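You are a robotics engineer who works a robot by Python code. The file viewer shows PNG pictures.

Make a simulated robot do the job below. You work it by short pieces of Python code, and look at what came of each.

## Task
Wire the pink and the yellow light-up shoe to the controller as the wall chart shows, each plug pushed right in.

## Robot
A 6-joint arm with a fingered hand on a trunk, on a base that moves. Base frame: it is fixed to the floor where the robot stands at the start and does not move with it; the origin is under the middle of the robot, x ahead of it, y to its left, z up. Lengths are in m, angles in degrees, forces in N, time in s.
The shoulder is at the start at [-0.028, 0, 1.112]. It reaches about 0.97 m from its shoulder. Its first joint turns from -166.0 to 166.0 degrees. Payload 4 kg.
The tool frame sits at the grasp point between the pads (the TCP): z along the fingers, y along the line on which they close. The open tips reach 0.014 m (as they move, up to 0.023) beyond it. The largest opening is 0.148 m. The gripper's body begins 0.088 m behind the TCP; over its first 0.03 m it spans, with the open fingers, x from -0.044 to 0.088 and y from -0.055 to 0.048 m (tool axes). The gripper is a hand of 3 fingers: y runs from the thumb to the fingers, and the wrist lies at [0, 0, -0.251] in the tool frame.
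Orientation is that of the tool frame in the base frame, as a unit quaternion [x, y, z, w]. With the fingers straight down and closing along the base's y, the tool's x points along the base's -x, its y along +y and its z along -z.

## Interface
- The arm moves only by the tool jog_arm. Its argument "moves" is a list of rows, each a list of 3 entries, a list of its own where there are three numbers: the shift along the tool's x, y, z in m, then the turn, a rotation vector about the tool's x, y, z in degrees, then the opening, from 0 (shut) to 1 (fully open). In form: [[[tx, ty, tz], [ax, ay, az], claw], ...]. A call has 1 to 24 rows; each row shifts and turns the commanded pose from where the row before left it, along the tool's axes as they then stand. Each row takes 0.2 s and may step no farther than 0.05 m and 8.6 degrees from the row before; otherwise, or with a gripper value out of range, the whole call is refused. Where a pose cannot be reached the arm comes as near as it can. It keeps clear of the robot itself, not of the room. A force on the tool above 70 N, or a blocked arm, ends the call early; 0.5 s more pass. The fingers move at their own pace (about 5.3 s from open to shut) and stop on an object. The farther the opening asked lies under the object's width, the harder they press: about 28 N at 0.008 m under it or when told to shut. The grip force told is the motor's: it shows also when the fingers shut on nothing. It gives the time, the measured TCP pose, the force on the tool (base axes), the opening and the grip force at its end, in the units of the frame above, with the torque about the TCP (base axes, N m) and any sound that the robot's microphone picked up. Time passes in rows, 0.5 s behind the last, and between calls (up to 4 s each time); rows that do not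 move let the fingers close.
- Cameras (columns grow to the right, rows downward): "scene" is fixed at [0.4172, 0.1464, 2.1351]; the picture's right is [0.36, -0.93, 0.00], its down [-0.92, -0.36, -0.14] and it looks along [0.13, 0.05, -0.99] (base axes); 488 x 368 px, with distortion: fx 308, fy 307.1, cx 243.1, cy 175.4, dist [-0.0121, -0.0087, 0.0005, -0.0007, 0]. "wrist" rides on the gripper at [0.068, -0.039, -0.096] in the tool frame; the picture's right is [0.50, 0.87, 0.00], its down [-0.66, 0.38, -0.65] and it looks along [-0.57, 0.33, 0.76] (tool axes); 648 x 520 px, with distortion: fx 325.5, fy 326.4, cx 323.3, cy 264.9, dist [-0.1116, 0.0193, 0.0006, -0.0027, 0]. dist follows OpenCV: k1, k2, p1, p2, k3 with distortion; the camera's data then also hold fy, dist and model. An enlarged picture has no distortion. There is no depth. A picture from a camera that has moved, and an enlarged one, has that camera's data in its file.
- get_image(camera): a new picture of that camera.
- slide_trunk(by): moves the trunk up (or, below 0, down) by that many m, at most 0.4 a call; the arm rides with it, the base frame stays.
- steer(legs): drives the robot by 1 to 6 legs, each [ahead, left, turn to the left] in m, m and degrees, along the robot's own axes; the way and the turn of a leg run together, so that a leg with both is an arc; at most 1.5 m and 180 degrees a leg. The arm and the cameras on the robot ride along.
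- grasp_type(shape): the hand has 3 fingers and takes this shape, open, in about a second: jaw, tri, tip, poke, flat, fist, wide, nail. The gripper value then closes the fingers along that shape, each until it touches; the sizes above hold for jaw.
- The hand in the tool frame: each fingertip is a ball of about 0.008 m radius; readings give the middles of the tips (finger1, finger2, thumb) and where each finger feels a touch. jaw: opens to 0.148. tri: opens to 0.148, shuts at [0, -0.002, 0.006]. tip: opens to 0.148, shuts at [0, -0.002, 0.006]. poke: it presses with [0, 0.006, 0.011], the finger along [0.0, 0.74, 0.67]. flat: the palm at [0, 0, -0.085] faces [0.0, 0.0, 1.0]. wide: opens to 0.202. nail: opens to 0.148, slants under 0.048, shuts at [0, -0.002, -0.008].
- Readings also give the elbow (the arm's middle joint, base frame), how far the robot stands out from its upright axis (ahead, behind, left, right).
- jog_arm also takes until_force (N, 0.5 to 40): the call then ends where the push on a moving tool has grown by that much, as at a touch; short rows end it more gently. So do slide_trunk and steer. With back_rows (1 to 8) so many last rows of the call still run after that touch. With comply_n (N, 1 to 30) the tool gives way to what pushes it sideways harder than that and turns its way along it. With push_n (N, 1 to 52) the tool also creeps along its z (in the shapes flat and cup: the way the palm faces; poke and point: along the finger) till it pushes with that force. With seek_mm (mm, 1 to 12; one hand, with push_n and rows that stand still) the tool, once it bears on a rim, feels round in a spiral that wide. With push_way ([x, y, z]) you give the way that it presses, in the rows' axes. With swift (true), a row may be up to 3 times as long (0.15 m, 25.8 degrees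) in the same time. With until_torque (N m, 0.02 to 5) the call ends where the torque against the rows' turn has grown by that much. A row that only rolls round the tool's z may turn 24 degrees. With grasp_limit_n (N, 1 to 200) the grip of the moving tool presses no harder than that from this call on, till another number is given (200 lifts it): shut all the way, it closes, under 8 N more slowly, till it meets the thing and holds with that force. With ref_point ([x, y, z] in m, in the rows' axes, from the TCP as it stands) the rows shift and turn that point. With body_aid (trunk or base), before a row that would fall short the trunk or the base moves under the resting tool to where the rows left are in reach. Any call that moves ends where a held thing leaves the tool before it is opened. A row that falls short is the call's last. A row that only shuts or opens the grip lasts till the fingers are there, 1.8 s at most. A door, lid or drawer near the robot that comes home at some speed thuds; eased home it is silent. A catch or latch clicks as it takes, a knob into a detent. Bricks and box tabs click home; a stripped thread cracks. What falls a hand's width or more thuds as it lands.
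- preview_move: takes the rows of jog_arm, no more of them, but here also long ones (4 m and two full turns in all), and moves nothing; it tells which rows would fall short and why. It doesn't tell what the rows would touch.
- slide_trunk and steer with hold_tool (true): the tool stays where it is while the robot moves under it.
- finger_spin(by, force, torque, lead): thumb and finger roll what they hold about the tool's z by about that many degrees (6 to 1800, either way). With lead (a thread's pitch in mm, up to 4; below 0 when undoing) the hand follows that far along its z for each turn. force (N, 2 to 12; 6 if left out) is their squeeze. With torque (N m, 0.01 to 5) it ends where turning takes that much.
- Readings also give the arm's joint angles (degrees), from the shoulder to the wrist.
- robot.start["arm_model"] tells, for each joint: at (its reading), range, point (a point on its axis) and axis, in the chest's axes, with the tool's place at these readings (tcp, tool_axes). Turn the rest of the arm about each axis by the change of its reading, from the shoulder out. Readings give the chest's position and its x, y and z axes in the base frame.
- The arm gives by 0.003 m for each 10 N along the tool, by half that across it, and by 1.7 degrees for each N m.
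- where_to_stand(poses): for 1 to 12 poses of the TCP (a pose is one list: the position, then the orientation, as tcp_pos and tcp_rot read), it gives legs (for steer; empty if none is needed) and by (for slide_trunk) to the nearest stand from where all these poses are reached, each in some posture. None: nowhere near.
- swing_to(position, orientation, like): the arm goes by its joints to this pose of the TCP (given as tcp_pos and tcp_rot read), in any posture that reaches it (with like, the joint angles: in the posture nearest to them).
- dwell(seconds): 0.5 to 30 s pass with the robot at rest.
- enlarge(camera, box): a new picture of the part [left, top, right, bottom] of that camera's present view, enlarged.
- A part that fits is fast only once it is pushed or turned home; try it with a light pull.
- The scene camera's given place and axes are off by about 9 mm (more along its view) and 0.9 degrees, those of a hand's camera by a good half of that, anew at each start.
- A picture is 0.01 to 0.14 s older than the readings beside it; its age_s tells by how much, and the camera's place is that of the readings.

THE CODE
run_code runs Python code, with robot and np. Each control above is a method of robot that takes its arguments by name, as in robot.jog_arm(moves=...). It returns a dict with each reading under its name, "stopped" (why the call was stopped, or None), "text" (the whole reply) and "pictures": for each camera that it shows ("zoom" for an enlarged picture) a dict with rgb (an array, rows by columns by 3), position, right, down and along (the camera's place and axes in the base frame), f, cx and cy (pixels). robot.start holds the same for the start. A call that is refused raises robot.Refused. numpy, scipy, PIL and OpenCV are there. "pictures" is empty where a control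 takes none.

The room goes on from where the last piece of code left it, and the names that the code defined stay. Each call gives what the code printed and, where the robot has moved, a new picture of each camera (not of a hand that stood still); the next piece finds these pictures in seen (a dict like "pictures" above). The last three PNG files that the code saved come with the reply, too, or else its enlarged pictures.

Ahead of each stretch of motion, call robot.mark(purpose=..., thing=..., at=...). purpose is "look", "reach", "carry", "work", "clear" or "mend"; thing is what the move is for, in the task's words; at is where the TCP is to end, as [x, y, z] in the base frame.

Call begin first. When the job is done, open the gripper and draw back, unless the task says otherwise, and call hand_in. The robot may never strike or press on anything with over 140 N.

Request:
begin()

```text
The code runs in /workdir/runs/start0.
clock: 0.0
tcp_pos: [0.2735, 0.2106, 1.0998]
tcp_rot: [0.0, 1.0, 0.0, 0.0]
force: [1.1, 0.2, -0.9]
wrist_torque: [0.05, -0.01, 0.01]
grip_width: 0.1477
finger_force: 0.0
shape: jaw
fingertips: [[0.0711, 0.0405, 0.0059], [-0.0709, 0.0406, 0.0062], [-0.0001, -0.0825, 0.0062]]
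joint angles: [-38.6, -5.2, 0.0, 117.6, -5.9, 61.2, -48.8]
elbow: [0.0264, 0.0027, 1.4867]
trunk travel left (down, up): [-0.263, 0.054]
robot x, y, heading: [0.0002, 0.0048, -0.2]
stands out: [0.356, 0.286, 0.343, 0.26]
chest position: [-0.0582, 0.0002, 1.1157]
chest axes: [[0.9895, 0.0, -0.1442], [0.0, 1.0, 0.0], [0.1442, 0.0, 0.9895]]
at 0 s; pictures: scene, wrist
```

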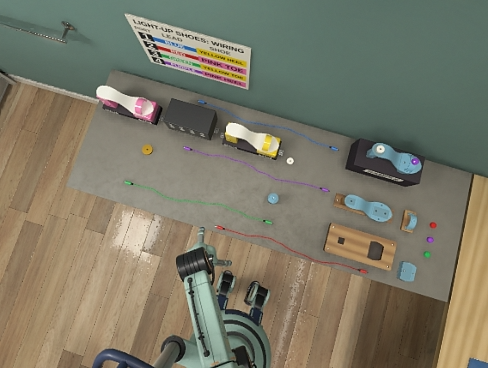

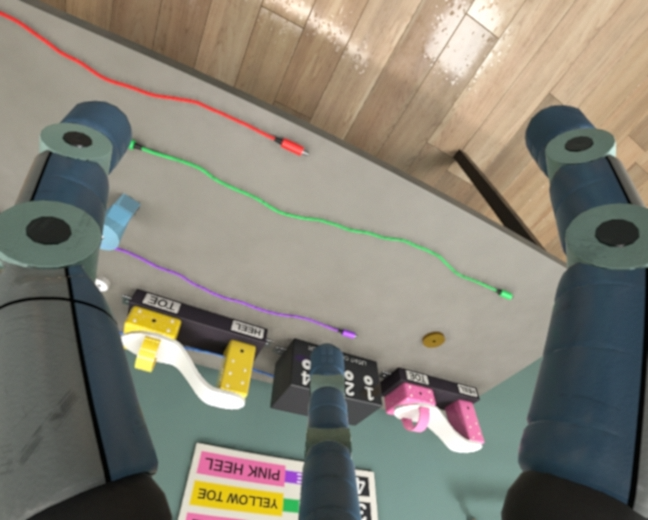

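```python
from PIL import Image
import cv2
print(robot.start.keys())
print(robot.start['arm_model'])
def save(p,name): Image.fromarray(p['rgb']).save(name)
def zoom(cam,box,name=None):
    r=robot.enlarge(camera=cam,box=box)
    p=r['pictures']['zoom']
    if name: save(p,name)
    return p
z1=zoom('scene',[115,5,265,100],'a.png')
z2=zoom('scene',[85,75,225,165],'b.png')
z3=zoom('scene',[195,95,345,205],'c.png')
print({k:(v if k!='rgb' else v.shape) for k,v in z1.items()})
for c,p in robot.start['pictures'].items(): print(c,{k:(v if k!='rgb' else v.shape) for k,v in p.items()})
```

```text
dict_keys(['stopped', 'text', 'clock', 'tcp_pos', 'tcp_rot', 'force', 'wrist_torque', 'grip_width', 'finger_force', 'shape', 'fingertips', 'joint angles', 'elbow', 'trunk travel left (down, up)', 'robot x, y, heading', 'stands out', 'chest position', 'chest axes', 'pictures', 'arm_model'])
{'at': [-38.6, -5.2, 0.0, 117.6, -5.9, 61.23, -48.85], 'range': [[-164.0, 164.0], [-84.0, 118.0], [0.0, 0.0], [2.0, 147.0], [-164.0, 164.0], [-115.0, 115.0], [-172.0, 172.0]], 'point': [[0.03, 0.0, -0.1675], [0.03, 0.0, 0.0], [0.0221, -0.0063, 0.1119], [0.0331, 0.0025, 0.3763], [0.1243, 0.0753, 0.3693], [0.2941, 0.2109, 0.2798], [0.3042, 0.2109, 0.2105]], 'axis': [[0.0, 0.0, -1.0], [-0.6239, 0.7815, 0.0], [0.0, 0.0, 0.0], [-0.6239, 0.7815, 0.0], [0.7226, 0.5768, -0.381], [-0.6512, 0.753, -0.095], [0.1444, 0.0, -0.9895]], 'slides': [False, False, False, False, False, False, False], 'tcp': [0.3303, 0.2109, 0.0317], 'tool_axes': [[-0.9895, 0.0, -0.1444], [0.0, 1.0, 0.0], [0.1444, 0.0, -0.9895]]}
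{'position': array([0.4172, 0.1464, 2.1351]), 'right': array([ 0.3624, -0.932 ,  0.    ]), 'down': array([-0.9228, -0.3588, -0.1406]), 'along': array([ 0.1311,  0.051 , -0.9901]), 'f': 994.9, 'cx': 416.6, 'cy': 586.9, 'age_s': 0.042, 'rgb': (372, 488, 3)}
scene {'position': array([0.4172, 0.1464, 2.1351]), 'right': array([ 0.3624, -0.932 ,  0.    ]), 'down': array([-0.9228, -0.3588, -0.1406]), 'along': array([ 0.1311,  0.051 , -0.9901]), 'f': 308.0, 'cx': 243.1, 'cy': 175.4, 'fy': 307.1, 'dist': array([-0.0121, -0.0087,  0.0005, -0.0007,  0.    ]), 'model': 'radial', 'age_s': 0.042, 'rgb': (368, 488, 3)}
wrist {'position': array([0.2069, 0.1715, 1.1961]), 'right': array([-4.979e-01,  8.672e-01, -2.000e-04]), 'down': array([0.6563, 0.3769, 0.6536]), 'along': array([ 0.5668,  0.3253, -0.7569]), 'f': 325.5, 'cx': 323.3, 'cy': 264.9, 'fy': 326.4, 'dist': array([-0.1116,  0.0193,  0.0006, -0.0027,  0.    ]), 'model': 'radial', 'age_s': 0.03, 'rgb': (520, 648, 3)}
at 0 s; pictures: a.png, b.png, c.png
```

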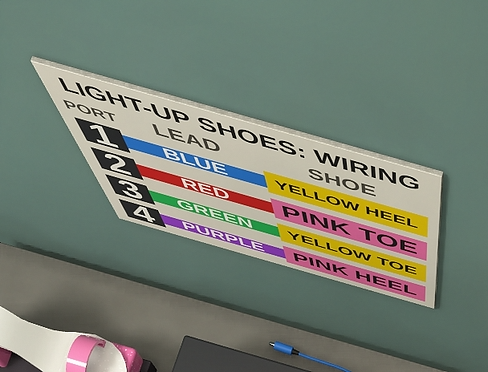

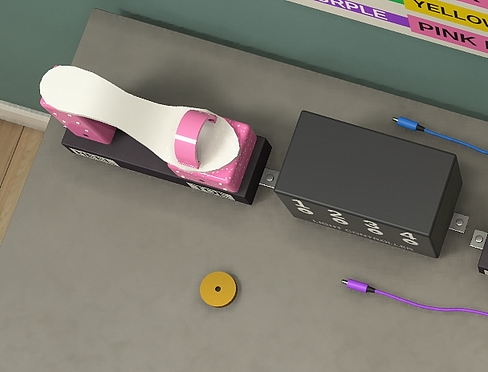

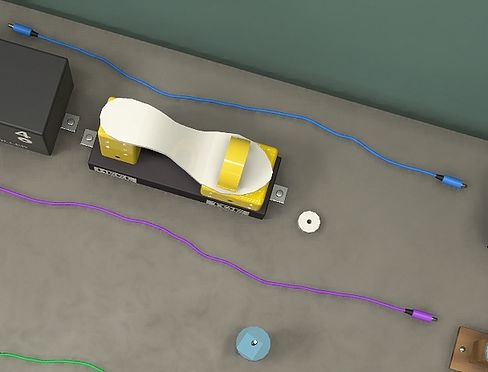

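```python
w1=zoom('wrist',[265,325,395,429],'a.png')
w2=zoom('wrist',[375,360,495,456],'b.png')
w3=zoom('wrist',[110,280,275,412],'c.png')
```

```text
at 0 s; pictures: a.png, b.png, c.png
```

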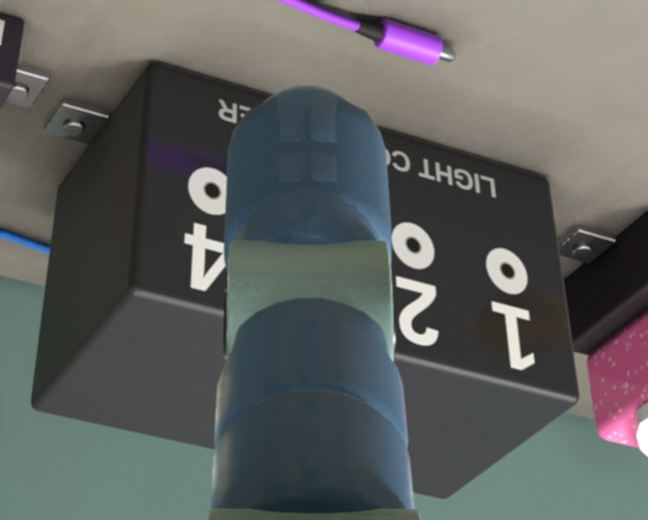

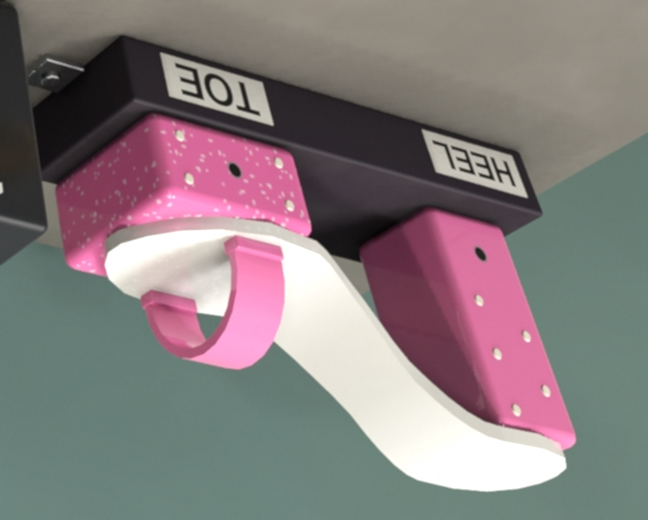

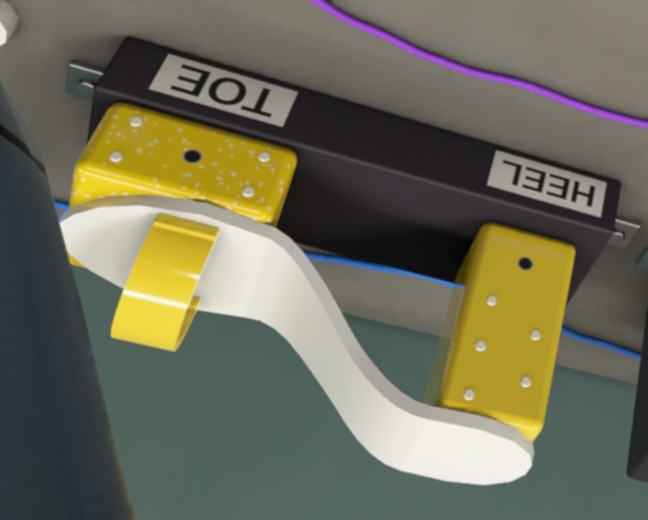

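```python
w4=zoom('wrist',[240,110,348,197],'a.png')
w5=zoom('wrist',[440,250,548,337],'b.png')
w6=zoom('wrist',[90,120,198,207],'c.png')
```

```text
at 0 s; pictures: a.png, b.png, c.png
```

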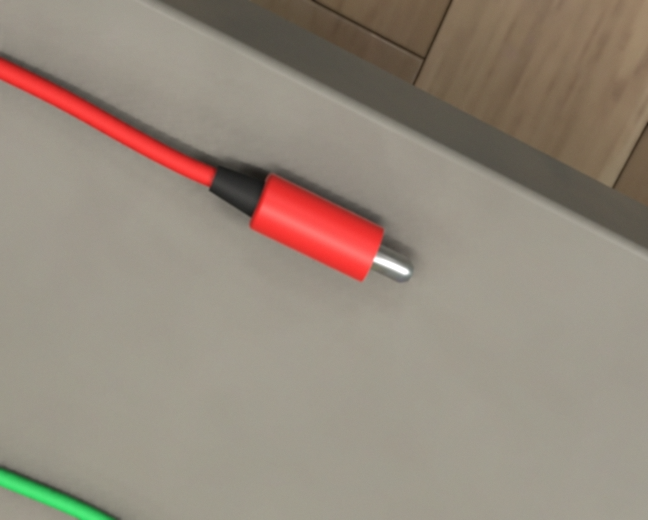

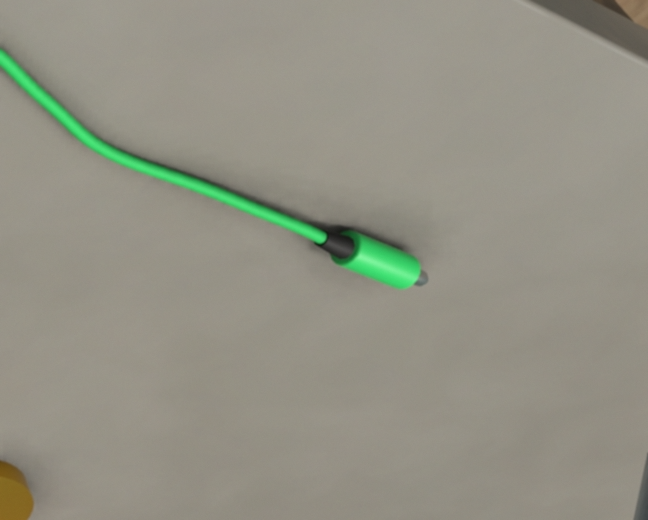

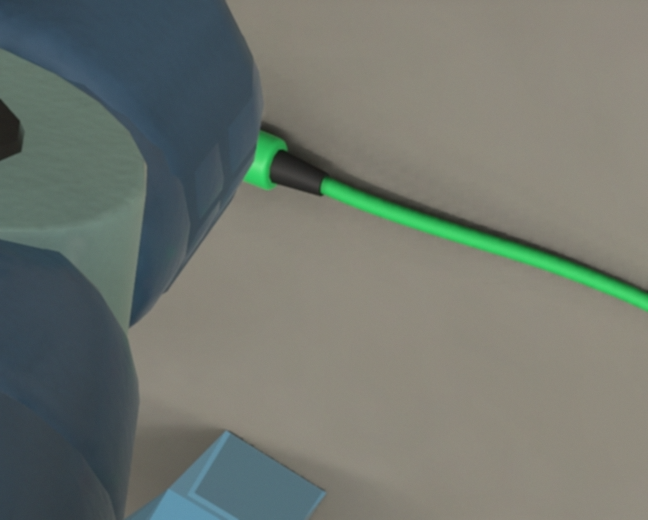

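```python
s1=zoom('scene',[90,80,171,141],'a.png')
s2=zoom('scene',[155,92,236,153],'b.png')
s3=zoom('scene',[215,112,296,173],'c.png')
```

```text
at 0 s; pictures: a.png, b.png, c.png
```

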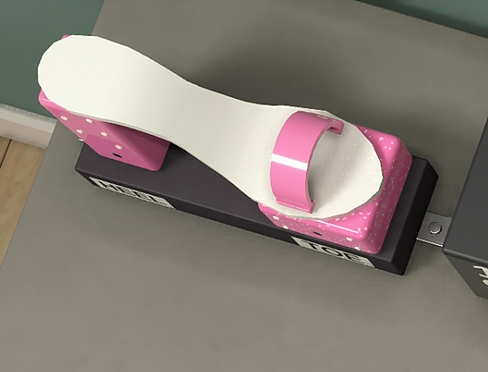

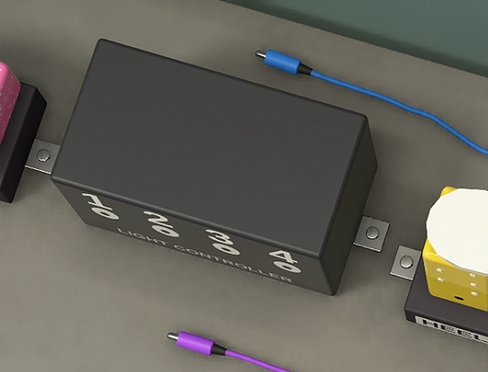

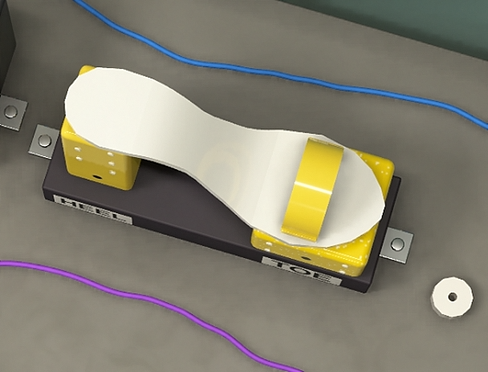

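```python
s4=zoom('scene',[110,138,191,199],'a.png')
s5=zoom('scene',[205,185,286,246],'b.png')
s6=zoom('scene',[295,130,455,290],'c.png')
```

```text
at 0 s; pictures: a.png, b.png, c.png
```

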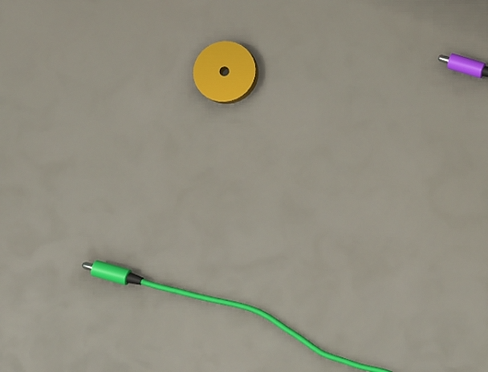

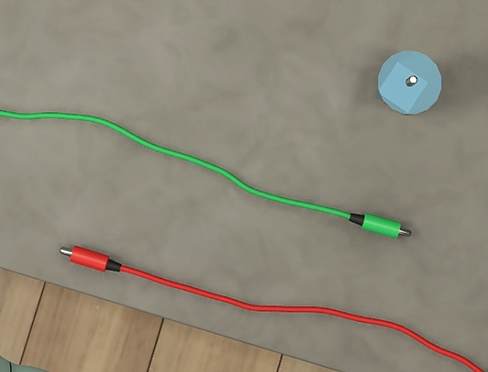

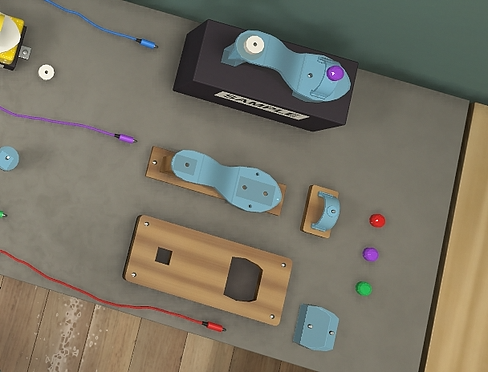

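```python
from scipy.spatial.transform import Rotation as Rot
np.set_printoptions(precision=4,suppress=True,linewidth=160)
def ray(p,uv):
    fx=p['f']; fy=p.get('fy',fx)
    if 'dist' in p and p['dist'] is not None:
        K=np.array([[fx,0,p['cx']],[0,fy,p['cy']],[0,0,1.]])
        n=cv2.undistortPointsIter(np.array([[uv]],float),K,np.array(p['dist'],float),None,None,(3,50,1e-9))[0,0]
    else: n=[(uv[0]-p['cx'])/fx,(uv[1]-p['cy'])/fy]
    d=n[0]*np.array(p['right'])+n[1]*np.array(p['down'])+np.array(p['along'])
    return np.array(p['position'],float),d/np.linalg.norm(d)
def proj(p,X):
    X=np.atleast_2d(X)-np.array(p['position'])
    c=np.stack([X@np.array(p['right']),X@np.array(p['down']),X@np.array(p['along'])],1)
    x=c[:,0]/c[:,2]; y=c[:,1]/c[:,2]
    if 'dist' in p and p['dist'] is not None:
        k1,k2,p1,p2,k3=p['dist']; r2=x*x+y*y; g=1+k1*r2+k2*r2*r2+k3*r2**3
        x,y=x*g+2*p1*x*y+p2*(r2+2*x*x),y*g+p1*(r2+2*y*y)+2*p2*x*y
    return np.squeeze(np.stack([p['f']*x+p['cx'],p.get('fy',p['f'])*y+p['cy']],1))
def tri(*obs):
    A=np.zeros((3,3));b=np.zeros(3);rs=[ray(p,uv) for p,uv in obs]
    for o,d in rs:
        M=np.eye(3)-np.outer(d,d);A+=M;b+=M@o
    X=np.linalg.solve(A,b)
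    return X,[round(float(np.linalg.norm(np.cross(X-o,d))),4) for o,d in rs]
def onz(p,uv,z):
    o,d=ray(p,uv); return o+d*(z-o[2])/d[2]
pairs={
'port1':((w1,(507,271)),(s2,(105,212))),
'port2':((w1,(413,245)),(s2,(165,230))),
'port4':((w1,(211,190)),(s2,(287,266))),
'pheel':((w2,(481,254)),(s1,(117,156))),
'ptoe':((w2,(235,170)),(s1,(319,232))),
'yheel':((w3,(525,263)),(s3,(97,177))),
'ytoe':((w3,(192,156)),(s3,(306,258))),
'screwL':((w1,(581,248)),(s2,(43,156))),
'screwR':((w1,(72,128)),(s2,(372,233))),
'purpleL':((w1,(410,42)),(s2,(195,343))),
'redL':((w4,(317,227)),(s5,(90,258))),
'greenL':((w5,(378,260)),(s4,(110,272))),
'greenRboot':((w6,(323,186)),(s5,(350,216))),
'boxTL':((w1,(578,398)),(s2,(51,178))),
'boxTR':((w1,(134,292)),(s2,(320,256))),
'boxBR':((w1,(150,62)),(s2,(335,296))),
'boxTRback':((w1,(32,406)),(s2,(367,116))),
}
for k,v in pairs.items(): print(k,*tri(*v))
```

```text
port1 [0.6793 0.5616 0.8574] [0.0113, 0.0113]
port2 [0.6821 0.5163 0.8575] [0.0113, 0.0113]
port4 [0.6877 0.4248 0.858 ] [0.0112, 0.0112]
pheel [0.672  0.8554 0.8575] [0.013, 0.013]
ptoe [0.6707 0.6971 0.8567] [0.0112, 0.0112]
yheel [0.7077 0.3021 0.8598] [0.0112, 0.0112]
ytoe [0.7033 0.1441 0.8615] [0.011, 0.011]
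screwL [0.7133 0.6367 0.808 ] [0.0129, 0.0129]
screwR [0.7425 0.3853 0.8113] [0.0121, 0.0121]
purpleL [0.6206 0.4776 0.8095] [0.0105, 0.0105]
redL [0.3495 0.218  0.8138] [0.0069, 0.0069]
greenL [0.3896 0.6637 0.8063] [0.0089, 0.0089]
greenRboot [0.439  0.0583 0.8206] [0.0078, 0.0078]
boxTL [0.679  0.5902 0.9049] [0.0113, 0.0113]
boxTR [0.6915 0.3961 0.907 ] [0.0104, 0.0104]
boxBR [0.6895 0.3947 0.8069] [0.0111, 0.0111]
boxTRback [0.7957 0.4023 0.9057] [0.0116, 0.0116]
at 0 s; pictures: none, as the robot has not moved
```

```python
s7=zoom('scene',[130,215,334,368],'a.png')
w7=zoom('wrist',[0,60,324,520],'b.png')
w8=zoom('wrist',[324,60,648,520],'c.png')
sc=robot.start['pictures']['scene']
for k,uv in dict(tFL=(66,186),tBL=(113,70),tBR=(472,175),tFR=(447,301),blueL=(202,102),blueR=(334,148),purR=(325,190),redR=(363,271),heelpiece=(273,198),white=(290,161),gold=(147,150)).items(): print(k,onz(sc,uv,0.805))
```

```text
tFL [0.2703 0.9172 0.805 ]
tBL [0.8348 0.9513 0.805 ]
tBR [ 0.9613 -0.7255  0.805 ]
tFR [ 0.4076 -0.7695  0.805 ]
blueL [0.8393 0.5098 0.805 ]
blueR [ 0.8537 -0.1156  0.805 ]
purR [ 0.6623 -0.1395  0.805 ]
redR [ 0.3973 -0.4009  0.805 ]
heelpiece [0.548  0.0588 0.805 ]
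white [0.7278 0.0461 0.805 ]
gold [0.5455 0.6517 0.805 ]
at 0 s; pictures: a.png, b.png, c.png
```

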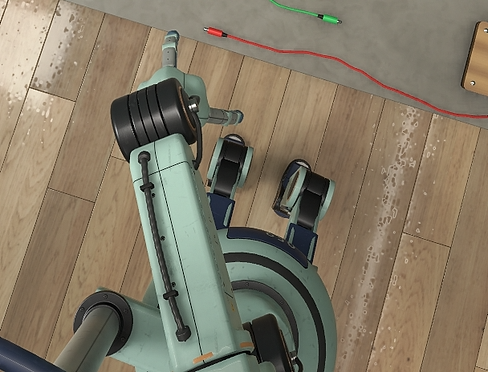

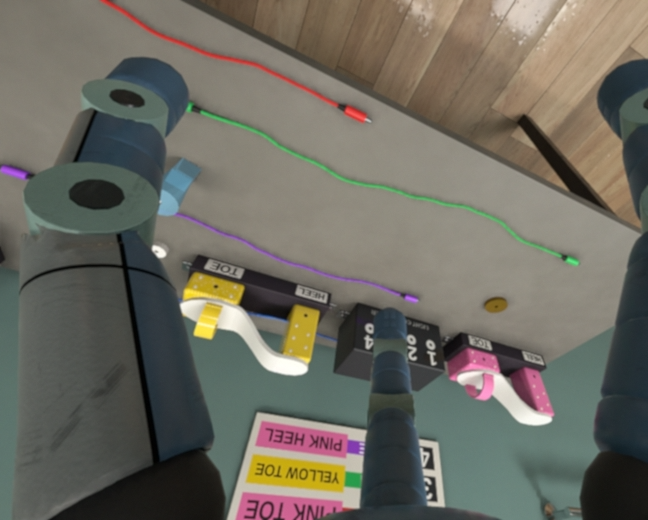

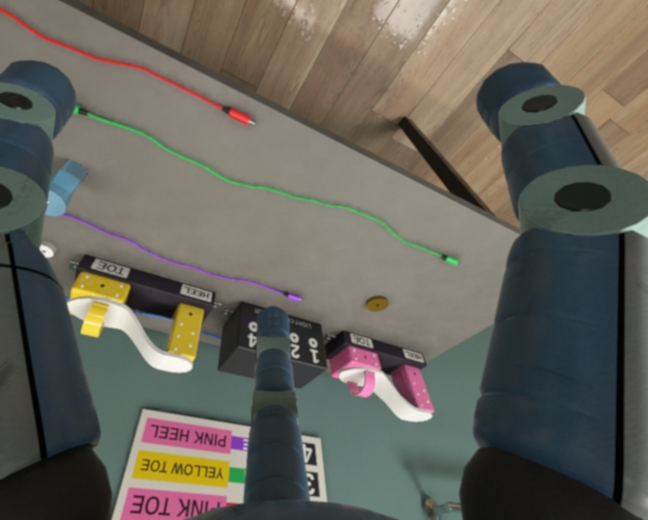

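```python
wr=robot.start['pictures']['wrist']
P0=np.array(robot.start['tcp_pos']);R0=Rot.from_quat(robot.start['tcp_rot']).as_matrix()
print('cam in tool',R0.T@(wr['position']-P0), R0.T@wr['right'],R0.T@wr['down'],R0.T@wr['along'])
for t in robot.start['fingertips']: print(proj(wr,P0+R0@np.array(t)))
def onplane_tool(uv,az,off):
    o,d=ray(wr,uv); o=R0.T@(o-P0); d=R0.T@d
    e=np.array([np.cos(np.radians(az)),np.sin(np.radians(az)),0]); n=np.array([-e[1],e[0],0])
    s=np.sign(o@n); t=(s*off-o@n)/(d@n); X=o+t*d
    return round(X@e,4),round(X[2],4),round(t,4)
for off in (0.008,0.01,0.012):
    print(off,[onplane_tool(uv,30,off) for uv in [(579,144),(617,232),(545,148),(615,143),(566,232)]],[onplane_tool(uv,-90,off) for uv in [(77,139),(48,230)]])
print([onz(sc,uv,z) for uv,z in [((175,348),0.95),((240,312),0.95),((272,350),0.95),((228,275),0.4),((258,288),0.4)]])
print(robot.start['text'])
s8=zoom('scene',[60,260,204,368],'a.png')
s9=zoom('scene',[190,260,290,335],'b.png')
w9=zoom('wrist',[230,330,430,520],'c.png')
```

```text
cam in tool [ 0.0666 -0.0391 -0.0963] [0.4979 0.8672 0.0002] [-0.6563  0.3769 -0.6536] [-0.5668  0.3253  0.7569]
[537.1954 145.112 ]
[324.4242 359.8965]
[108.8318 145.1694]
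0.008 [(np.float64(0.0847), np.float64(-0.0137), np.float64(0.1118)), (np.float64(0.0728), np.float64(-0.047), np.float64(0.0845)), (np.float64(0.0776), np.float64(-0.0087), np.float64(0.1129)), (np.float64(0.0906), np.float64(-0.0197), np.float64(0.1101)), (np.float64(0.065), np.float64(-0.0417), np.float64(0.0849))] [(np.float64(0.0844), np.float64(-0.01), np.float64(0.1138)), (np.float64(0.0707), np.float64(-0.0447), np.float64(0.0843))]
0.01 [(np.float64(0.0831), np.float64(-0.0165), np.float64(0.108)), (np.float64(0.0716), np.float64(-0.0486), np.float64(0.0816)), (np.float64(0.0763), np.float64(-0.0116), np.float64(0.1091)), (np.float64(0.0889), np.float64(-0.0223), np.float64(0.1064)), (np.float64(0.0641), np.float64(-0.0435), np.float64(0.082))] [(np.float64(0.0829), np.float64(-0.0129), np.float64(0.1099)), (np.float64(0.0696), np.float64(-0.0464), np.float64(0.0814))]
0.012 [(np.float64(0.0815), np.float64(-0.0193), np.float64(0.1042)), (np.float64(0.0705), np.float64(-0.0503), np.float64(0.0788)), (np.float64(0.075), np.float64(-0.0146), np.float64(0.1052)), (np.float64(0.0871), np.float64(-0.0249), np.float64(0.1026)), (np.float64(0.0632), np.float64(-0.0454), np.float64(0.0791))] [(np.float64(0.0813), np.float64(-0.0158), np.float64(0.106)), (np.float64(0.0686), np.float64(-0.0482), np.float64(0.0785))]
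[array([-0.1039,  0.2076,  0.95  ]), array([0.0977, 0.0342, 0.95  ]), array([ 0.0169, -0.1215,  0.95  ]), array([0.1053, 0.1132, 0.4   ]), array([ 0.1006, -0.0634,  0.4   ])]
clock: 0.0
tcp_pos: [0.2735, 0.2106, 1.0998]
tcp_rot: [0.0, 1.0, 0.0, 0.0]
force: [1.1, 0.2, -0.9]
wrist_torque: [0.05, -0.01, 0.01]
grip_width: 0.1477
finger_force: 0.0
shape: jaw
fingertips: [[0.0711, 0.0405, 0.0059], [-0.0709, 0.0406, 0.0062], [-0.0001, -0.0825, 0.0062]]
joint angles: [-38.6, -5.2, 0.0, 117.6, -5.9, 61.2, -48.8]
elbow: [0.0264, 0.0027, 1.4867]
trunk travel left (down, up): [-0.263, 0.054]
robot x, y, heading: [0.0002, 0.0048, -0.2]
stands out: [0.356, 0.286, 0.343, 0.26]
chest position: [-0.0582, 0.0002, 1.1157]
chest axes: [[0.9895, 0.0, -0.1442], [0.0, 1.0, 0.0], [0.1442, 0.0, 0.9895]]
at 0 s; pictures: a.png, b.png, c.png
```

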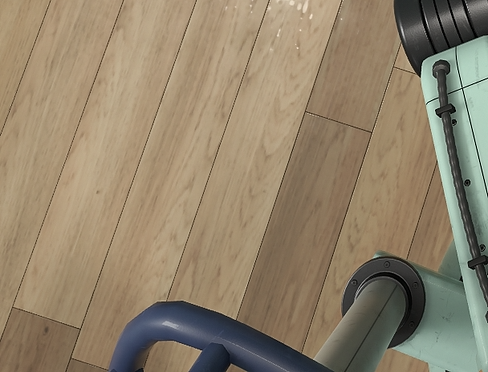

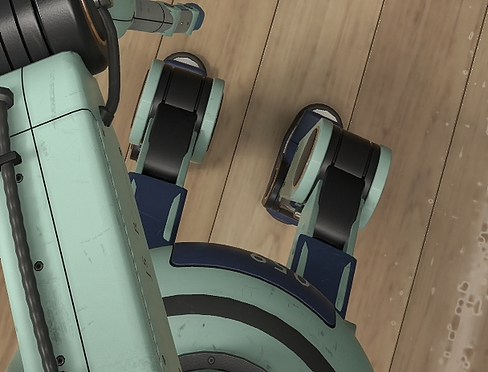

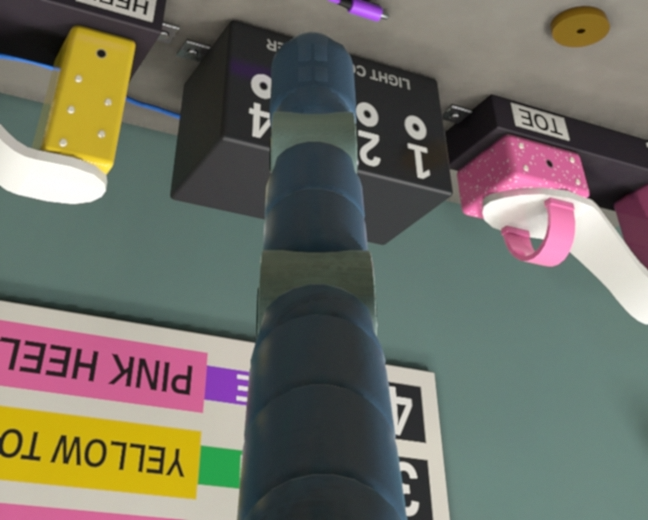

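```python
from scipy.optimize import least_squares
am=robot.start['arm_model']
AT=np.array(am['at']);PT=np.array(am['point']);AX=np.array(am['axis']);RG=np.array(am['range'])
J=[0,1,3,4,5,6]
TCP0=np.array(am['tcp']);TA0=np.array(am['tool_axes']).T
def fk_chest(q):
    R=np.eye(3);t=np.zeros(3);pts=[]
    for i in range(7):
        pts.append(R@PT[i]+t)
        if i==2: continue
        Ri=Rot.from_rotvec(AX[i]/np.linalg.norm(AX[i])*np.radians(q[i]-AT[i])).as_matrix()
        t=t+R@(PT[i]-Ri@PT[i]);R=R@Ri
    return R@TCP0+t,R@TA0,np.array(pts)
def chest_of(r): return np.array(r['chest position']),np.array(r['chest axes']).T
def fk(q,ch):
    p,R,pts=fk_chest(q); return ch[0]+ch[1]@p,ch[1]@R,ch[0]+pts@ch[1].T
CH0=chest_of(robot.start)
print(fk(AT,CH0))
def chest_at(x,y,h=0,dz=0):
    Rz=Rot.from_euler('z',h,degrees=True).as_matrix()
    return np.array([x,y,dz])+Rz@CH0[0],Rz@CH0[1]
def ik(p,R,ch,q0):
    def f(x):
        q=np.zeros(7);q[J]=x;pp,RR,_=fk(q,ch)
        return np.r_[(pp-p)*5,Rot.from_matrix(RR@R.T).as_rotvec()]
    s=least_squares(f,np.clip(np.array(q0,float)[J],RG[J,0]+1e-3,RG[J,1]-1e-3),bounds=(RG[J,0],RG[J,1]),x_scale=50)
    q=np.zeros(7);q[J]=s.x
    return q,np.linalg.norm(s.fun)
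def ori(head,tilt=50):
    h=np.radians(head);t=np.radians(tilt);f=np.array([np.cos(h),np.sin(h),0]);u=np.array([0,0,1.])
    z=f*np.sin(t)-u*np.cos(t);y=-f*np.cos(t)-u*np.sin(t)
    return np.stack([np.cross(y,z),y,z],1)
keys=[('purL',(0.62,0.47,0.82),95),('p4',(0.668,0.425,0.867),3),('purR',(0.66,-0.13,0.82),-85),('pheel',(0.65,0.855,0.867),0),
('grL',(0.39,0.657,0.82),93),('p3',(0.665,0.47,0.867),3),('grR',(0.44,0.04,0.82),-85),('ytoe',(0.683,0.144,0.867),0),
('redL',(0.35,0.21,0.82),92),('p2',(0.66,0.516,0.867),3),('redR',(0.39,0.0,0.82),-100),('ptoe',(0.65,0.697,0.867),0)]
for st in [(0.10,0.35),(0.12,0.30),(0.14,0.38)]:
    print(st);ch=chest_at(*st)
    for n,p,h in keys:
        q0=[0,20,0,110,-np.sign(h)*(abs(h)>30)*-70,-40,0]
        best=None
        for j4 in(-70,0,70):
          for j6 in(-120,0,120):
            q,e=ik(np.array(p),ori(h),ch,[0,20,0,110,j4,-40,j6])
            if e<1e-3 and q[5]<0: best=q;break
          if best is not None:break
        print(n,np.round(best if best is not None else q),round(e,3))
```

```text
(array([0.2732, 0.2111, 1.0994]), array([[-0.9999,  0.    ,  0.0002],
       [ 0.    ,  1.    ,  0.    ],
       [-0.0002,  0.    , -0.9999]]), array([[-0.0527,  0.0002,  0.9456],
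       [-0.0285,  0.0002,  1.1114],
       [-0.0202, -0.0061,  1.2232],
       [ 0.0288,  0.0027,  1.4833],
       [ 0.118 ,  0.0755,  1.4632],
       [ 0.2732,  0.2111,  1.3502],
       [ 0.2732,  0.2111,  1.2801]]))
(0.1, 0.35)
purL [   7.   54.    0.   84. -122.  -64. -144.] 0.0
p4 [-10.  36.   0. 121.  13. -35. 172.] 0.029
purR [ 26.  64.   0.  63. 109. -41. 115.] 0.0
pheel [-52.  60.   0.  67.  98. -43. 113.] 0.0
grL [-18.  41.   0. 130. 106.  47.  -1.] 0.0
p3 [-15.  36.   0. 120.  18. -36. 171.] 0.0
grR [ 18.  42.   0. 125.  73. -45. 172.] 0.035
ytoe [  26.   40.    0.  110.  -42.  -33. -157.] 0.0
redL [ 48.  47.   0. 114.  39.  64.   4.] 0.0
p2 [-21.  37.   0. 118.  27. -36. 167.] 0.0
redR [ 24.  43.   0. 123.  82. -45. 172.] 0.006
ptoe [-41.  46.   0.  99.  69. -37. 141.] 0.0
(0.12, 0.3)
purL [   2.   52.    0.   91. -117.  -59. -146.] 0.0
p4 [-16.  36.   0. 123.  19. -38. 172.] 0.0
purR [ 23.  58.   0.  76. 102. -41. 127.] 0.0
pheel [-56.  65.   0.  57. 105. -47. 106.] 0.0
grL [-27.  42.   0. 130. 115.  46.  -2.] 0.0
p3 [-22.  37.   0. 121.  28. -38. 167.] 0.0
grR [ 11.  40.   0. 129.  81. -47. 172.] 0.077
ytoe [  21.   38.    0.  118.  -31.  -36. -165.] 0.0
redL [ 45.  45.   0. 124.  44.  58.  -0.] 0.0
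p2 [-28.  38.   0. 118.  37. -37. 163.] 0.0
redR [ 18.  41.   0. 128.  89. -46. 172.] 0.058
ptoe [-47.  48.   0.  94.  77. -39. 136.] 0.0
(0.14, 0.38)
purL [  11.   51.    0.   93. -122.  -63. -150.] 0.0
p4 [ -7.  33.   0. 129.  11. -40. 172.] 0.062
purR [ 30.  61.   0.  70. 102. -36. 120.] 0.0
pheel [-53.  54.   0.  82.  90. -43. 125.] 0.0
grL [-16.  41.   0. 138. -71. -50. 170.] 0.0
p3 [-13.  34.   0. 129.  16. -41. 172.] 0.032
grR [ 24.  41.   0. 128.  68. -44. 172.] 0.081
ytoe [  31.   39.    0.  114.  -47.  -38. -158.] 0.0
redL [ 54.  48.   0. 114.  34.  65.   2.] 0.0
p2 [-19.  35.   0. 128.  21. -41. 172.] 0.0
redR [ 30.  42.   0. 126.  77. -44. 172.] 0.045
ptoe [-42.  42.   0. 110.  61. -40. 151.] 0.0
at 0 s; pictures: none, as the robot has not moved
```

```python
print('chart BR',tri((z1,(435,308)),(w7,(258,411))),'BL',tri((z1,(118,218)),(w7,(440,441))))
def oriM(head,tilt=50,mir=True):
    R=ori(head,tilt)
    # mirrored: finger1 (azimuth 30) takes the thumb's place (azimuth -90)
    return R@Rot.from_euler('z',-120,degrees=True).as_matrix() if mir else R
R=oriM(0);print(R@np.array([0.866,0.5,0]),R@np.array([0.068,-0.039,-0.096]))
for st in [(0.10,0.35),(0.13,0.35)]:
    print(st);ch=chest_at(*st)
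    for n,p,h in keys:
        q,e=ik(np.array(p),oriM(h),ch,[0,40,0,110,-h*0.9,-40,60+h*0.3])
        print(n,np.round(q),round(e,3))
ch=chest_at(0.2,0.08)
for mir in (True,False):
  for n,p,h in [('blueR',(0.855,-0.11,0.82),-86),('p1',(0.66,0.562,0.867),3),('yheel',(0.688,0.302,0.867),0)]:
    q,e=ik(np.array(p),oriM(h,50,mir),ch,[0,40,0,110,-h*0.9+20,-40,(60 if mir else 160)+h*0.3])
    print(mir,n,np.round(q),round(e,3))
```

```text
chart BR (array([0.9086, 0.3005, 0.9597]), [0.012, 0.012]) BL (array([0.8805, 0.7176, 0.9583]), [0.012, 0.012])
[ 0.6428 -0.      0.766 ] [-0.0482  0.0678  0.0919]
(0.1, 0.35)
purL [   7.   54.    0.   84. -122.  -64.   96.] 0.0
p4 [ -9.  36.   0. 122.   9. -36.  55.] 0.0
purR [ 26.  64.   0.  63. 109. -41.  -5.] 0.0
pheel [-52.  60.   0.  67.  98. -43.  -7.] 0.0
grL [-18.  41.   0. 130. -74. -47.  59.] 0.0
p3 [-15.  36.   0. 120.  18. -36.  51.] 0.0
grR [ 18.  42.   0. 126.  70. -46.  57.] 0.0
ytoe [ 26.  40.   0. 110. -42. -33.  83.] 0.0
redL [  48.   47.    0.  114. -141.  -64.   65.] 0.0
p2 [-21.  37.   0. 118.  27. -36.  47.] 0.0
redR [ 24.  43.   0. 124.  81. -46.  53.] 0.0
ptoe [-41.  46.   0.  99.  69. -37.  21.] 0.0
(0.13, 0.35)
purL [   7.   52.    0.   92. -120.  -62.   92.] 0.0
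p4 [-10.  34.   0. 127.   9. -40.  56.] 0.0
purR [ 27.  60.   0.  72. 102. -38.   2.] 0.0
pheel [-54.  58.   0.  73.  96. -44.  -2.] 0.0
grL [-20.  41.   0. 135. -69. -49.  54.] 0.0
p3 [-16.  35.   0. 126.  18. -40.  53.] 0.0
grR [ 19.  41.   0. 131.  64. -48.  62.] 0.0
ytoe [ 27.  39.   0. 116. -41. -37.  80.] 0.0
redL [  51.   47.    0.  118. -143.  -62.   62.] 0.0
p2 [-23.  36.   0. 124.  27. -40.  49.] 0.0
redR [ 26.  42.   0. 128.  76. -46.  59.] 0.0
ptoe [-44.  44.   0. 104.  67. -39.  25.] 0.0
True blueR [ -0.  68.   0.  51. 122. -64.  -1.] 0.0
True p1 [-57.  51.   0.  90.  85. -44.  12.] 0.0
True yheel [-34.  36.   0. 125.  43. -43.  45.] 0.0
False blueR [ -0.  68.   0.  51. 122. -64. 119.] 0.0
False p1 [-57.  51.   0.  90.  85. -44. 132.] 0.0
False yheel [-34.  36.   0. 125.  43. -43. 165.] 0.0
at 0 s; pictures: none, as the robot has not moved
```

```python
def show(r,keys=('clock','stopped','tcp_pos','tcp_rot','force','wrist_torque','grip_width','finger_force','fingertips','joint angles')):
    print(r['text'])
robot.mark(purpose='reach',thing='purple lead, left plug',at=[0.62,0.47,0.82])
last=robot.steer(legs=[[0.11,0.35,0]])
show(last)
```

```text
clock: 4.0
tcp_pos: [0.3828, 0.5713, 1.0999]
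tcp_rot: [-0.003, 1.0, -0.001, -0.001]
force: [0.2, -0.8, 0.3]
wrist_torque: [-0.02, 0.01, 0.03]
grip_width: 0.1477
finger_force: 0.0
shape: jaw
fingertips: [[0.0711, 0.0405, 0.0059], [-0.0709, 0.0406, 0.0062], [-0.0001, -0.0825, 0.0062]]
joint angles: [-38.6, -5.2, 0.0, 117.6, -5.9, 61.2, -48.9]
elbow: [0.1369, 0.3613, 1.484]
trunk travel left (down, up): [-0.263, 0.054]
robot x, y, heading: [0.1087, 0.3586, 0.3]
stands out: [0.357, 0.286, 0.343, 0.26]
chest position: [0.0534, 0.3579, 1.1155]
chest axes: [[0.9895, 0.0058, -0.1443], [-0.0059, 1.0, -0.0002], [0.1443, 0.0011, 0.9895]]
at 4 s; pictures: scene, wrist
```

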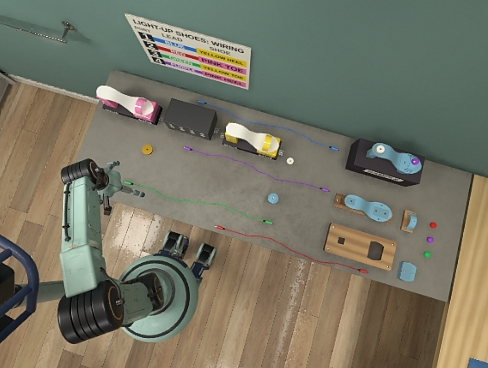

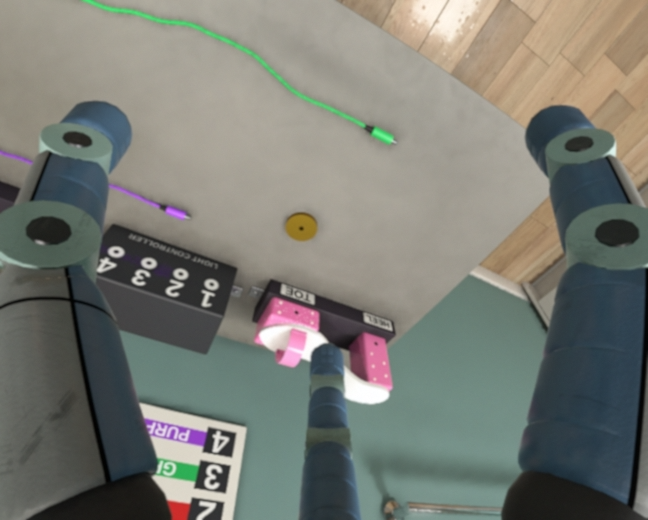

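```python
def pose(r): return np.array(r['tcp_pos'],float),Rot.from_quat(r['tcp_rot']).as_matrix()
v1=zoom('wrist',[92,195,262,365],'a.png')
v2=zoom('wrist',[225,262,405,410],'b.png')
v3=zoom('wrist',[270,105,430,250],'c.png')
print({k:(v if k!='rgb' else v.shape) for k,v in v1.items()})
print(repr(last['tcp_rot']),repr(last['tcp_pos']))
```

```text
{'position': array([0.3159, 0.5316, 1.1953]), 'right': array([-0.5045,  0.8634, -0.0001]), 'down': array([0.6545, 0.3824, 0.6523]), 'along': array([ 0.5632,  0.329 , -0.758 ]), 'f': 937.4, 'cx': 766.7, 'cy': 213.3, 'age_s': 0.022, 'rgb': (520, 648, 3)}
[-0.003, 1.0, -0.001, -0.001] [0.3828, 0.5713, 1.0999]
at 4 s; pictures: a.png, b.png, c.png
```

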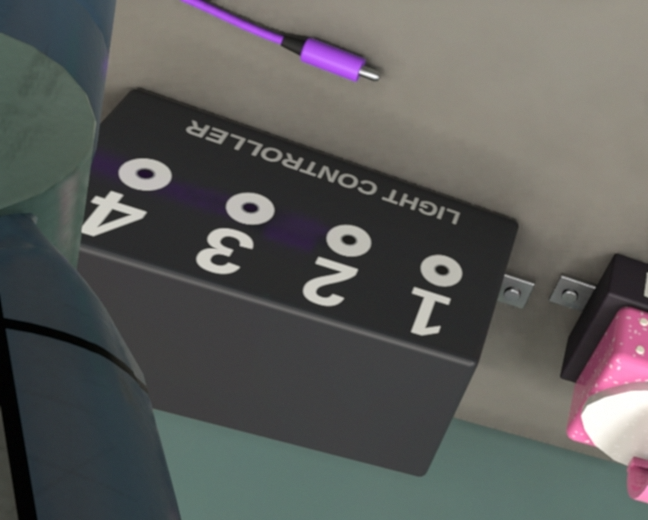

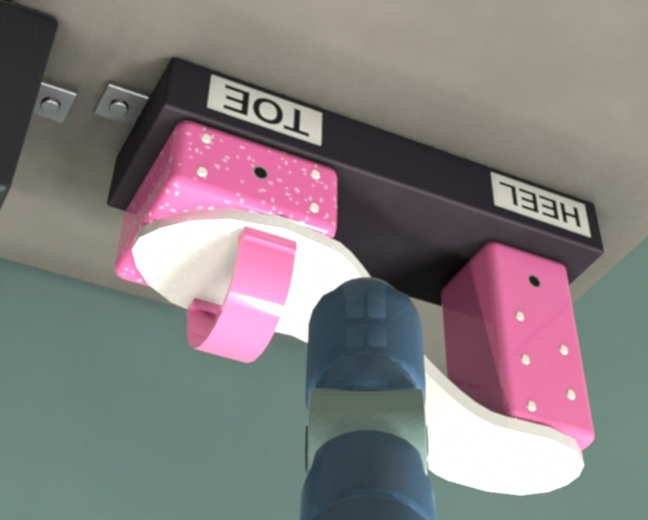

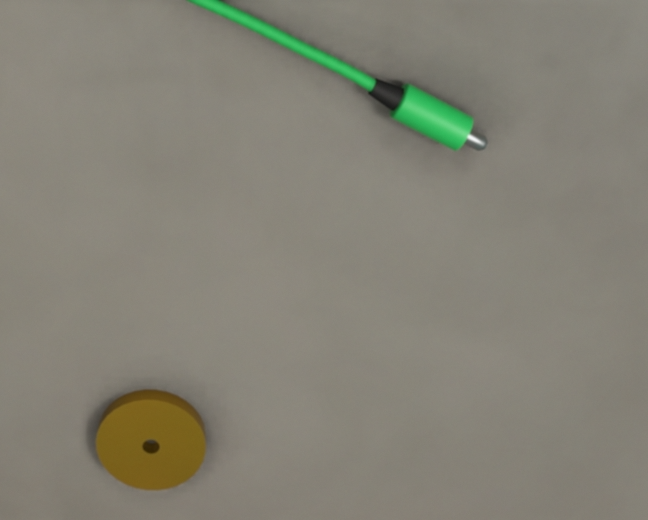

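```python
P,R=pose(last);print('cam in tool',R.T@(v1['position']-P),R.T@v1['right'],R.T@v1['down'],R.T@v1['along'])
print(seen['wrist']['position'])
OBS=[]  # (name, viewid, pic, uv)
def meta(p): return {k:v for k,v in p.items() if k!='rgb'}
def add(view,p,**pts):
    for k,uv in pts.items(): OBS.append((k,view,meta(p),np.array(uv,float)))
for k,((a,ua),(b,ub)) in pairs.items():
    if k=='screwL': continue
    add('w0',a,**{k:ua}); add('S',b,**{k:ub})
add('S',s2,port3=(226,248),screwL=(43,156)); add('S',s1,screwP=(435,228)); add('w0',w2,screwP=(52,78)); add('S',s4,gold=(224,71))
add('w1',v1,port1=(441,270),port2=(349,240.5),port3=(250,208.5),port4=(145,174),screwL=(512,295),screwP=(570,298),purpleL=(333,60),boxTL=(475,364),boxBR=(137,87))
add('w1',v2,ptoe=(261,172.5),pheel=(534,281),a1=(207,139),a2=(316,175),a3=(202,173),a4=(314,208),b1=(520,316),b2=(564,350),b3=(525,360),b4=(571,395),b5=(531,406))
add('w0',w2,a1=(180,135),a2=(279,163),a3=(189,179),a4=(290,206),b1=(479,300),b2=(527,337),b3=(497,354),b4=(546,391),b5=(516,410))
add('w1',v3,greenL=(433,118),gold=(151,446))
def corr(p,e):
    C=np.stack([p['right'],p['down'],p['along']],1)
    U,_,Vt=np.linalg.svd(C);C=U@Vt
    q=dict(p);q['position']=np.array(p['position'])+C@e[:3];C2=C@Rot.from_rotvec(e[3:6]).as_matrix()
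    q['right'],q['down'],q['along']=C2.T
    return q
EW=np.zeros(6);ES=np.zeros(6);PTS={};EV={}
def BA(verbose=True,extra=None):
    global EW,ES,PTS,EV
    names=[n for n in dict.fromkeys(o[0] for o in OBS) if len({o[1] for o in OBS if o[0]==n})>=2]
    views=[v for v in dict.fromkeys(o[1] for o in OBS) if v!='S']
    obs=[o for o in OBS if o[0] in names]
    X0=[PTS[n] if n in PTS else tri(*[(corr(o[2],ES if o[1]=='S' else EW),o[3]) for o in obs if o[0]==n])[0] for n in names]
    nv=len(views)
    O=np.array([o[2]['position'] for o in obs]);C=np.array([np.stack([corr(o[2],np.zeros(6))[k] for k in('right','down','along')],1) for o in obs])
    D=np.array([C[i].T@ray(corr(o[2],np.zeros(6)),o[3])[1] for i,o in enumerate(obs)])
    ni=np.array([names.index(o[0]) for o in obs]);vi=np.array([-1 if o[1]=='S' else views.index(o[1]) for o in obs])
    sg=np.array([max(0.9/o[2]['f'],0.0007) for o in obs])
    def f(x,raw=False):
        ev=x[12:12+6*nv].reshape(-1,6);X=x[12+6*nv:].reshape(-1,3)
        E=np.vstack([ev+x[:6],x[6:12]])[vi]
        c=np.einsum('nji,nj->ni',C,X[ni]-O)-E[:,:3]
        c=Rot.from_rotvec(-E[:,3:]).apply(c);c/=np.linalg.norm(c,axis=1)[:,None]
        r=(c-D)/sg[:,None]
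        if raw: return r
        out=[r.ravel(),x[:3]/0.003,x[3:6]/0.006,x[6:9]/0.008,x[9:12]/0.012,(ev/np.array([.0005]*3+[.001]*3)).ravel()]
        if extra: out.append(extra(dict(zip(names,X)),x[:6]))
        return np.concatenate(out)
    s=least_squares(f,np.r_[EW,ES,np.zeros(6*nv),np.ravel(X0)],loss='soft_l1',f_scale=2.0,x_scale=0.001)
    x=s.x;EW=x[:6];ES=x[6:12];EV=dict(zip(views,x[12:12+6*nv].reshape(-1,6)));PTS=dict(zip(names,x[12+6*nv:].reshape(-1,3)))
    cov=np.sqrt(np.diag(np.linalg.pinv(s.jac.T@s.jac)))
    r=np.linalg.norm(f(x,True),axis=1)
    print('EW',EW,'+-',cov[:6]);print('ES',ES);print('rms',np.sqrt((r**2).mean()),'worst',[(obs[i][0],obs[i][1],round(r[i],1)) for i in np.argsort(-r)[:5]])
    if verbose:
        for v in views: print(v,EV[v])
        for i,n in enumerate(names): print(n,PTS[n],cov[12+6*nv+3*i:15+6*nv+3*i])
BA()
f1=zoom('wrist',[505,85,613,172],'a.png')
f2=zoom('wrist',[273,320,381,407],'b.png')
f3=zoom('wrist',[45,85,153,172],'c.png')
FT0=(P,R,np.array(last['fingertips']))
```

```text
cam in tool [ 0.0673 -0.0395 -0.0952] [ 0.4993  0.8664 -0.0006] [-0.6555  0.3772 -0.6544] [-0.5667  0.3271  0.7562]
[0.3159 0.5316 1.1953]
EW [ 0.0004 -0.0008  0.0012  0.0003  0.0064 -0.0038] +- [0.0029 0.003  0.003  0.0043 0.0041 0.0036]
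ES [ 0.0033 -0.0003 -0.0126 -0.0005  0.0094  0.0137]
rms 3.1605347950425493 worst [('screwL', 'S', np.float64(25.6)), ('screwP', 'w1', np.float64(1.8)), ('screwL', 'w1', np.float64(1.8)), ('boxBR', 'w1', np.float64(1.5)), ('ptoe', 'S', np.float64(1.5))]
w0 [ 0.0001  0.      0.     -0.      0.0005 -0.0005]
w1 [-0.0001 -0.     -0.      0.     -0.0003  0.0004]
port1 [0.6854 0.5599 0.8517] [0.0039 0.0035 0.0039]
port2 [0.6886 0.5144 0.8515] [0.0039 0.0035 0.0039]
port4 [0.6946 0.4222 0.8514] [0.0039 0.0035 0.0039]
pheel [0.6789 0.8566 0.8519] [0.0043 0.004  0.0041]
ptoe [0.6768 0.6975 0.8508] [0.0041 0.0036 0.0039]
yheel [0.7156 0.2982 0.8519] [0.0041 0.0035 0.0042]
ytoe [0.7122 0.1377 0.8521] [0.0042 0.0034 0.0043]
screwR [0.7509 0.3821 0.803 ] [0.0042 0.0036 0.0044]
purpleL [0.6258 0.475  0.8041] [0.004  0.0035 0.0038]
redL [0.3516 0.2143 0.8058] [0.004  0.0033 0.0045]
greenL [0.392  0.6602 0.8052] [0.0039 0.0034 0.0035]
greenRboot [0.4441 0.0503 0.8061] [0.0042 0.0034 0.0042]
boxTL [0.6859 0.5896 0.8995] [0.0038 0.0035 0.0038]
boxTR [0.6983 0.3936 0.9008] [0.0039 0.0034 0.0039]
boxBR [0.6979 0.393  0.7973] [0.0041 0.0035 0.0041]
boxTRback [0.8046 0.3998 0.8987] [0.004  0.0035 0.0044]
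port3 [0.6913 0.4684 0.852 ] [0.004  0.0035 0.004 ]
screwL [0.7235 0.6051 0.8156] [0.0047 0.0037 0.0048]
screwP [0.7215 0.6372 0.8015] [0.0042 0.0037 0.0042]
gold [0.5593 0.6408 0.8056] [0.0042 0.0035 0.0043]
a1 [0.6787 0.6697 0.841 ] [0.0042 0.0036 0.004 ]
a2 [0.6749 0.7256 0.8413] [0.0043 0.0037 0.0041]
a3 [0.6791 0.6696 0.8615] [0.0041 0.0036 0.004 ]
a4 [0.6746 0.7249 0.8619] [0.0042 0.0037 0.004 ]
b1 [0.6816 0.8465 0.8748] [0.0046 0.0042 0.0043]
b2 [0.6796 0.87   0.8875] [0.0046 0.0043 0.0043]
b3 [0.6818 0.8461 0.8992] [0.0045 0.0042 0.0042]
b4 [0.6804 0.8706 0.9111] [0.0046 0.0044 0.0042]
b5 [0.6819 0.8461 0.9232] [0.0045 0.0042 0.0041]
at 4 s; pictures: a.png, b.png, c.png
```

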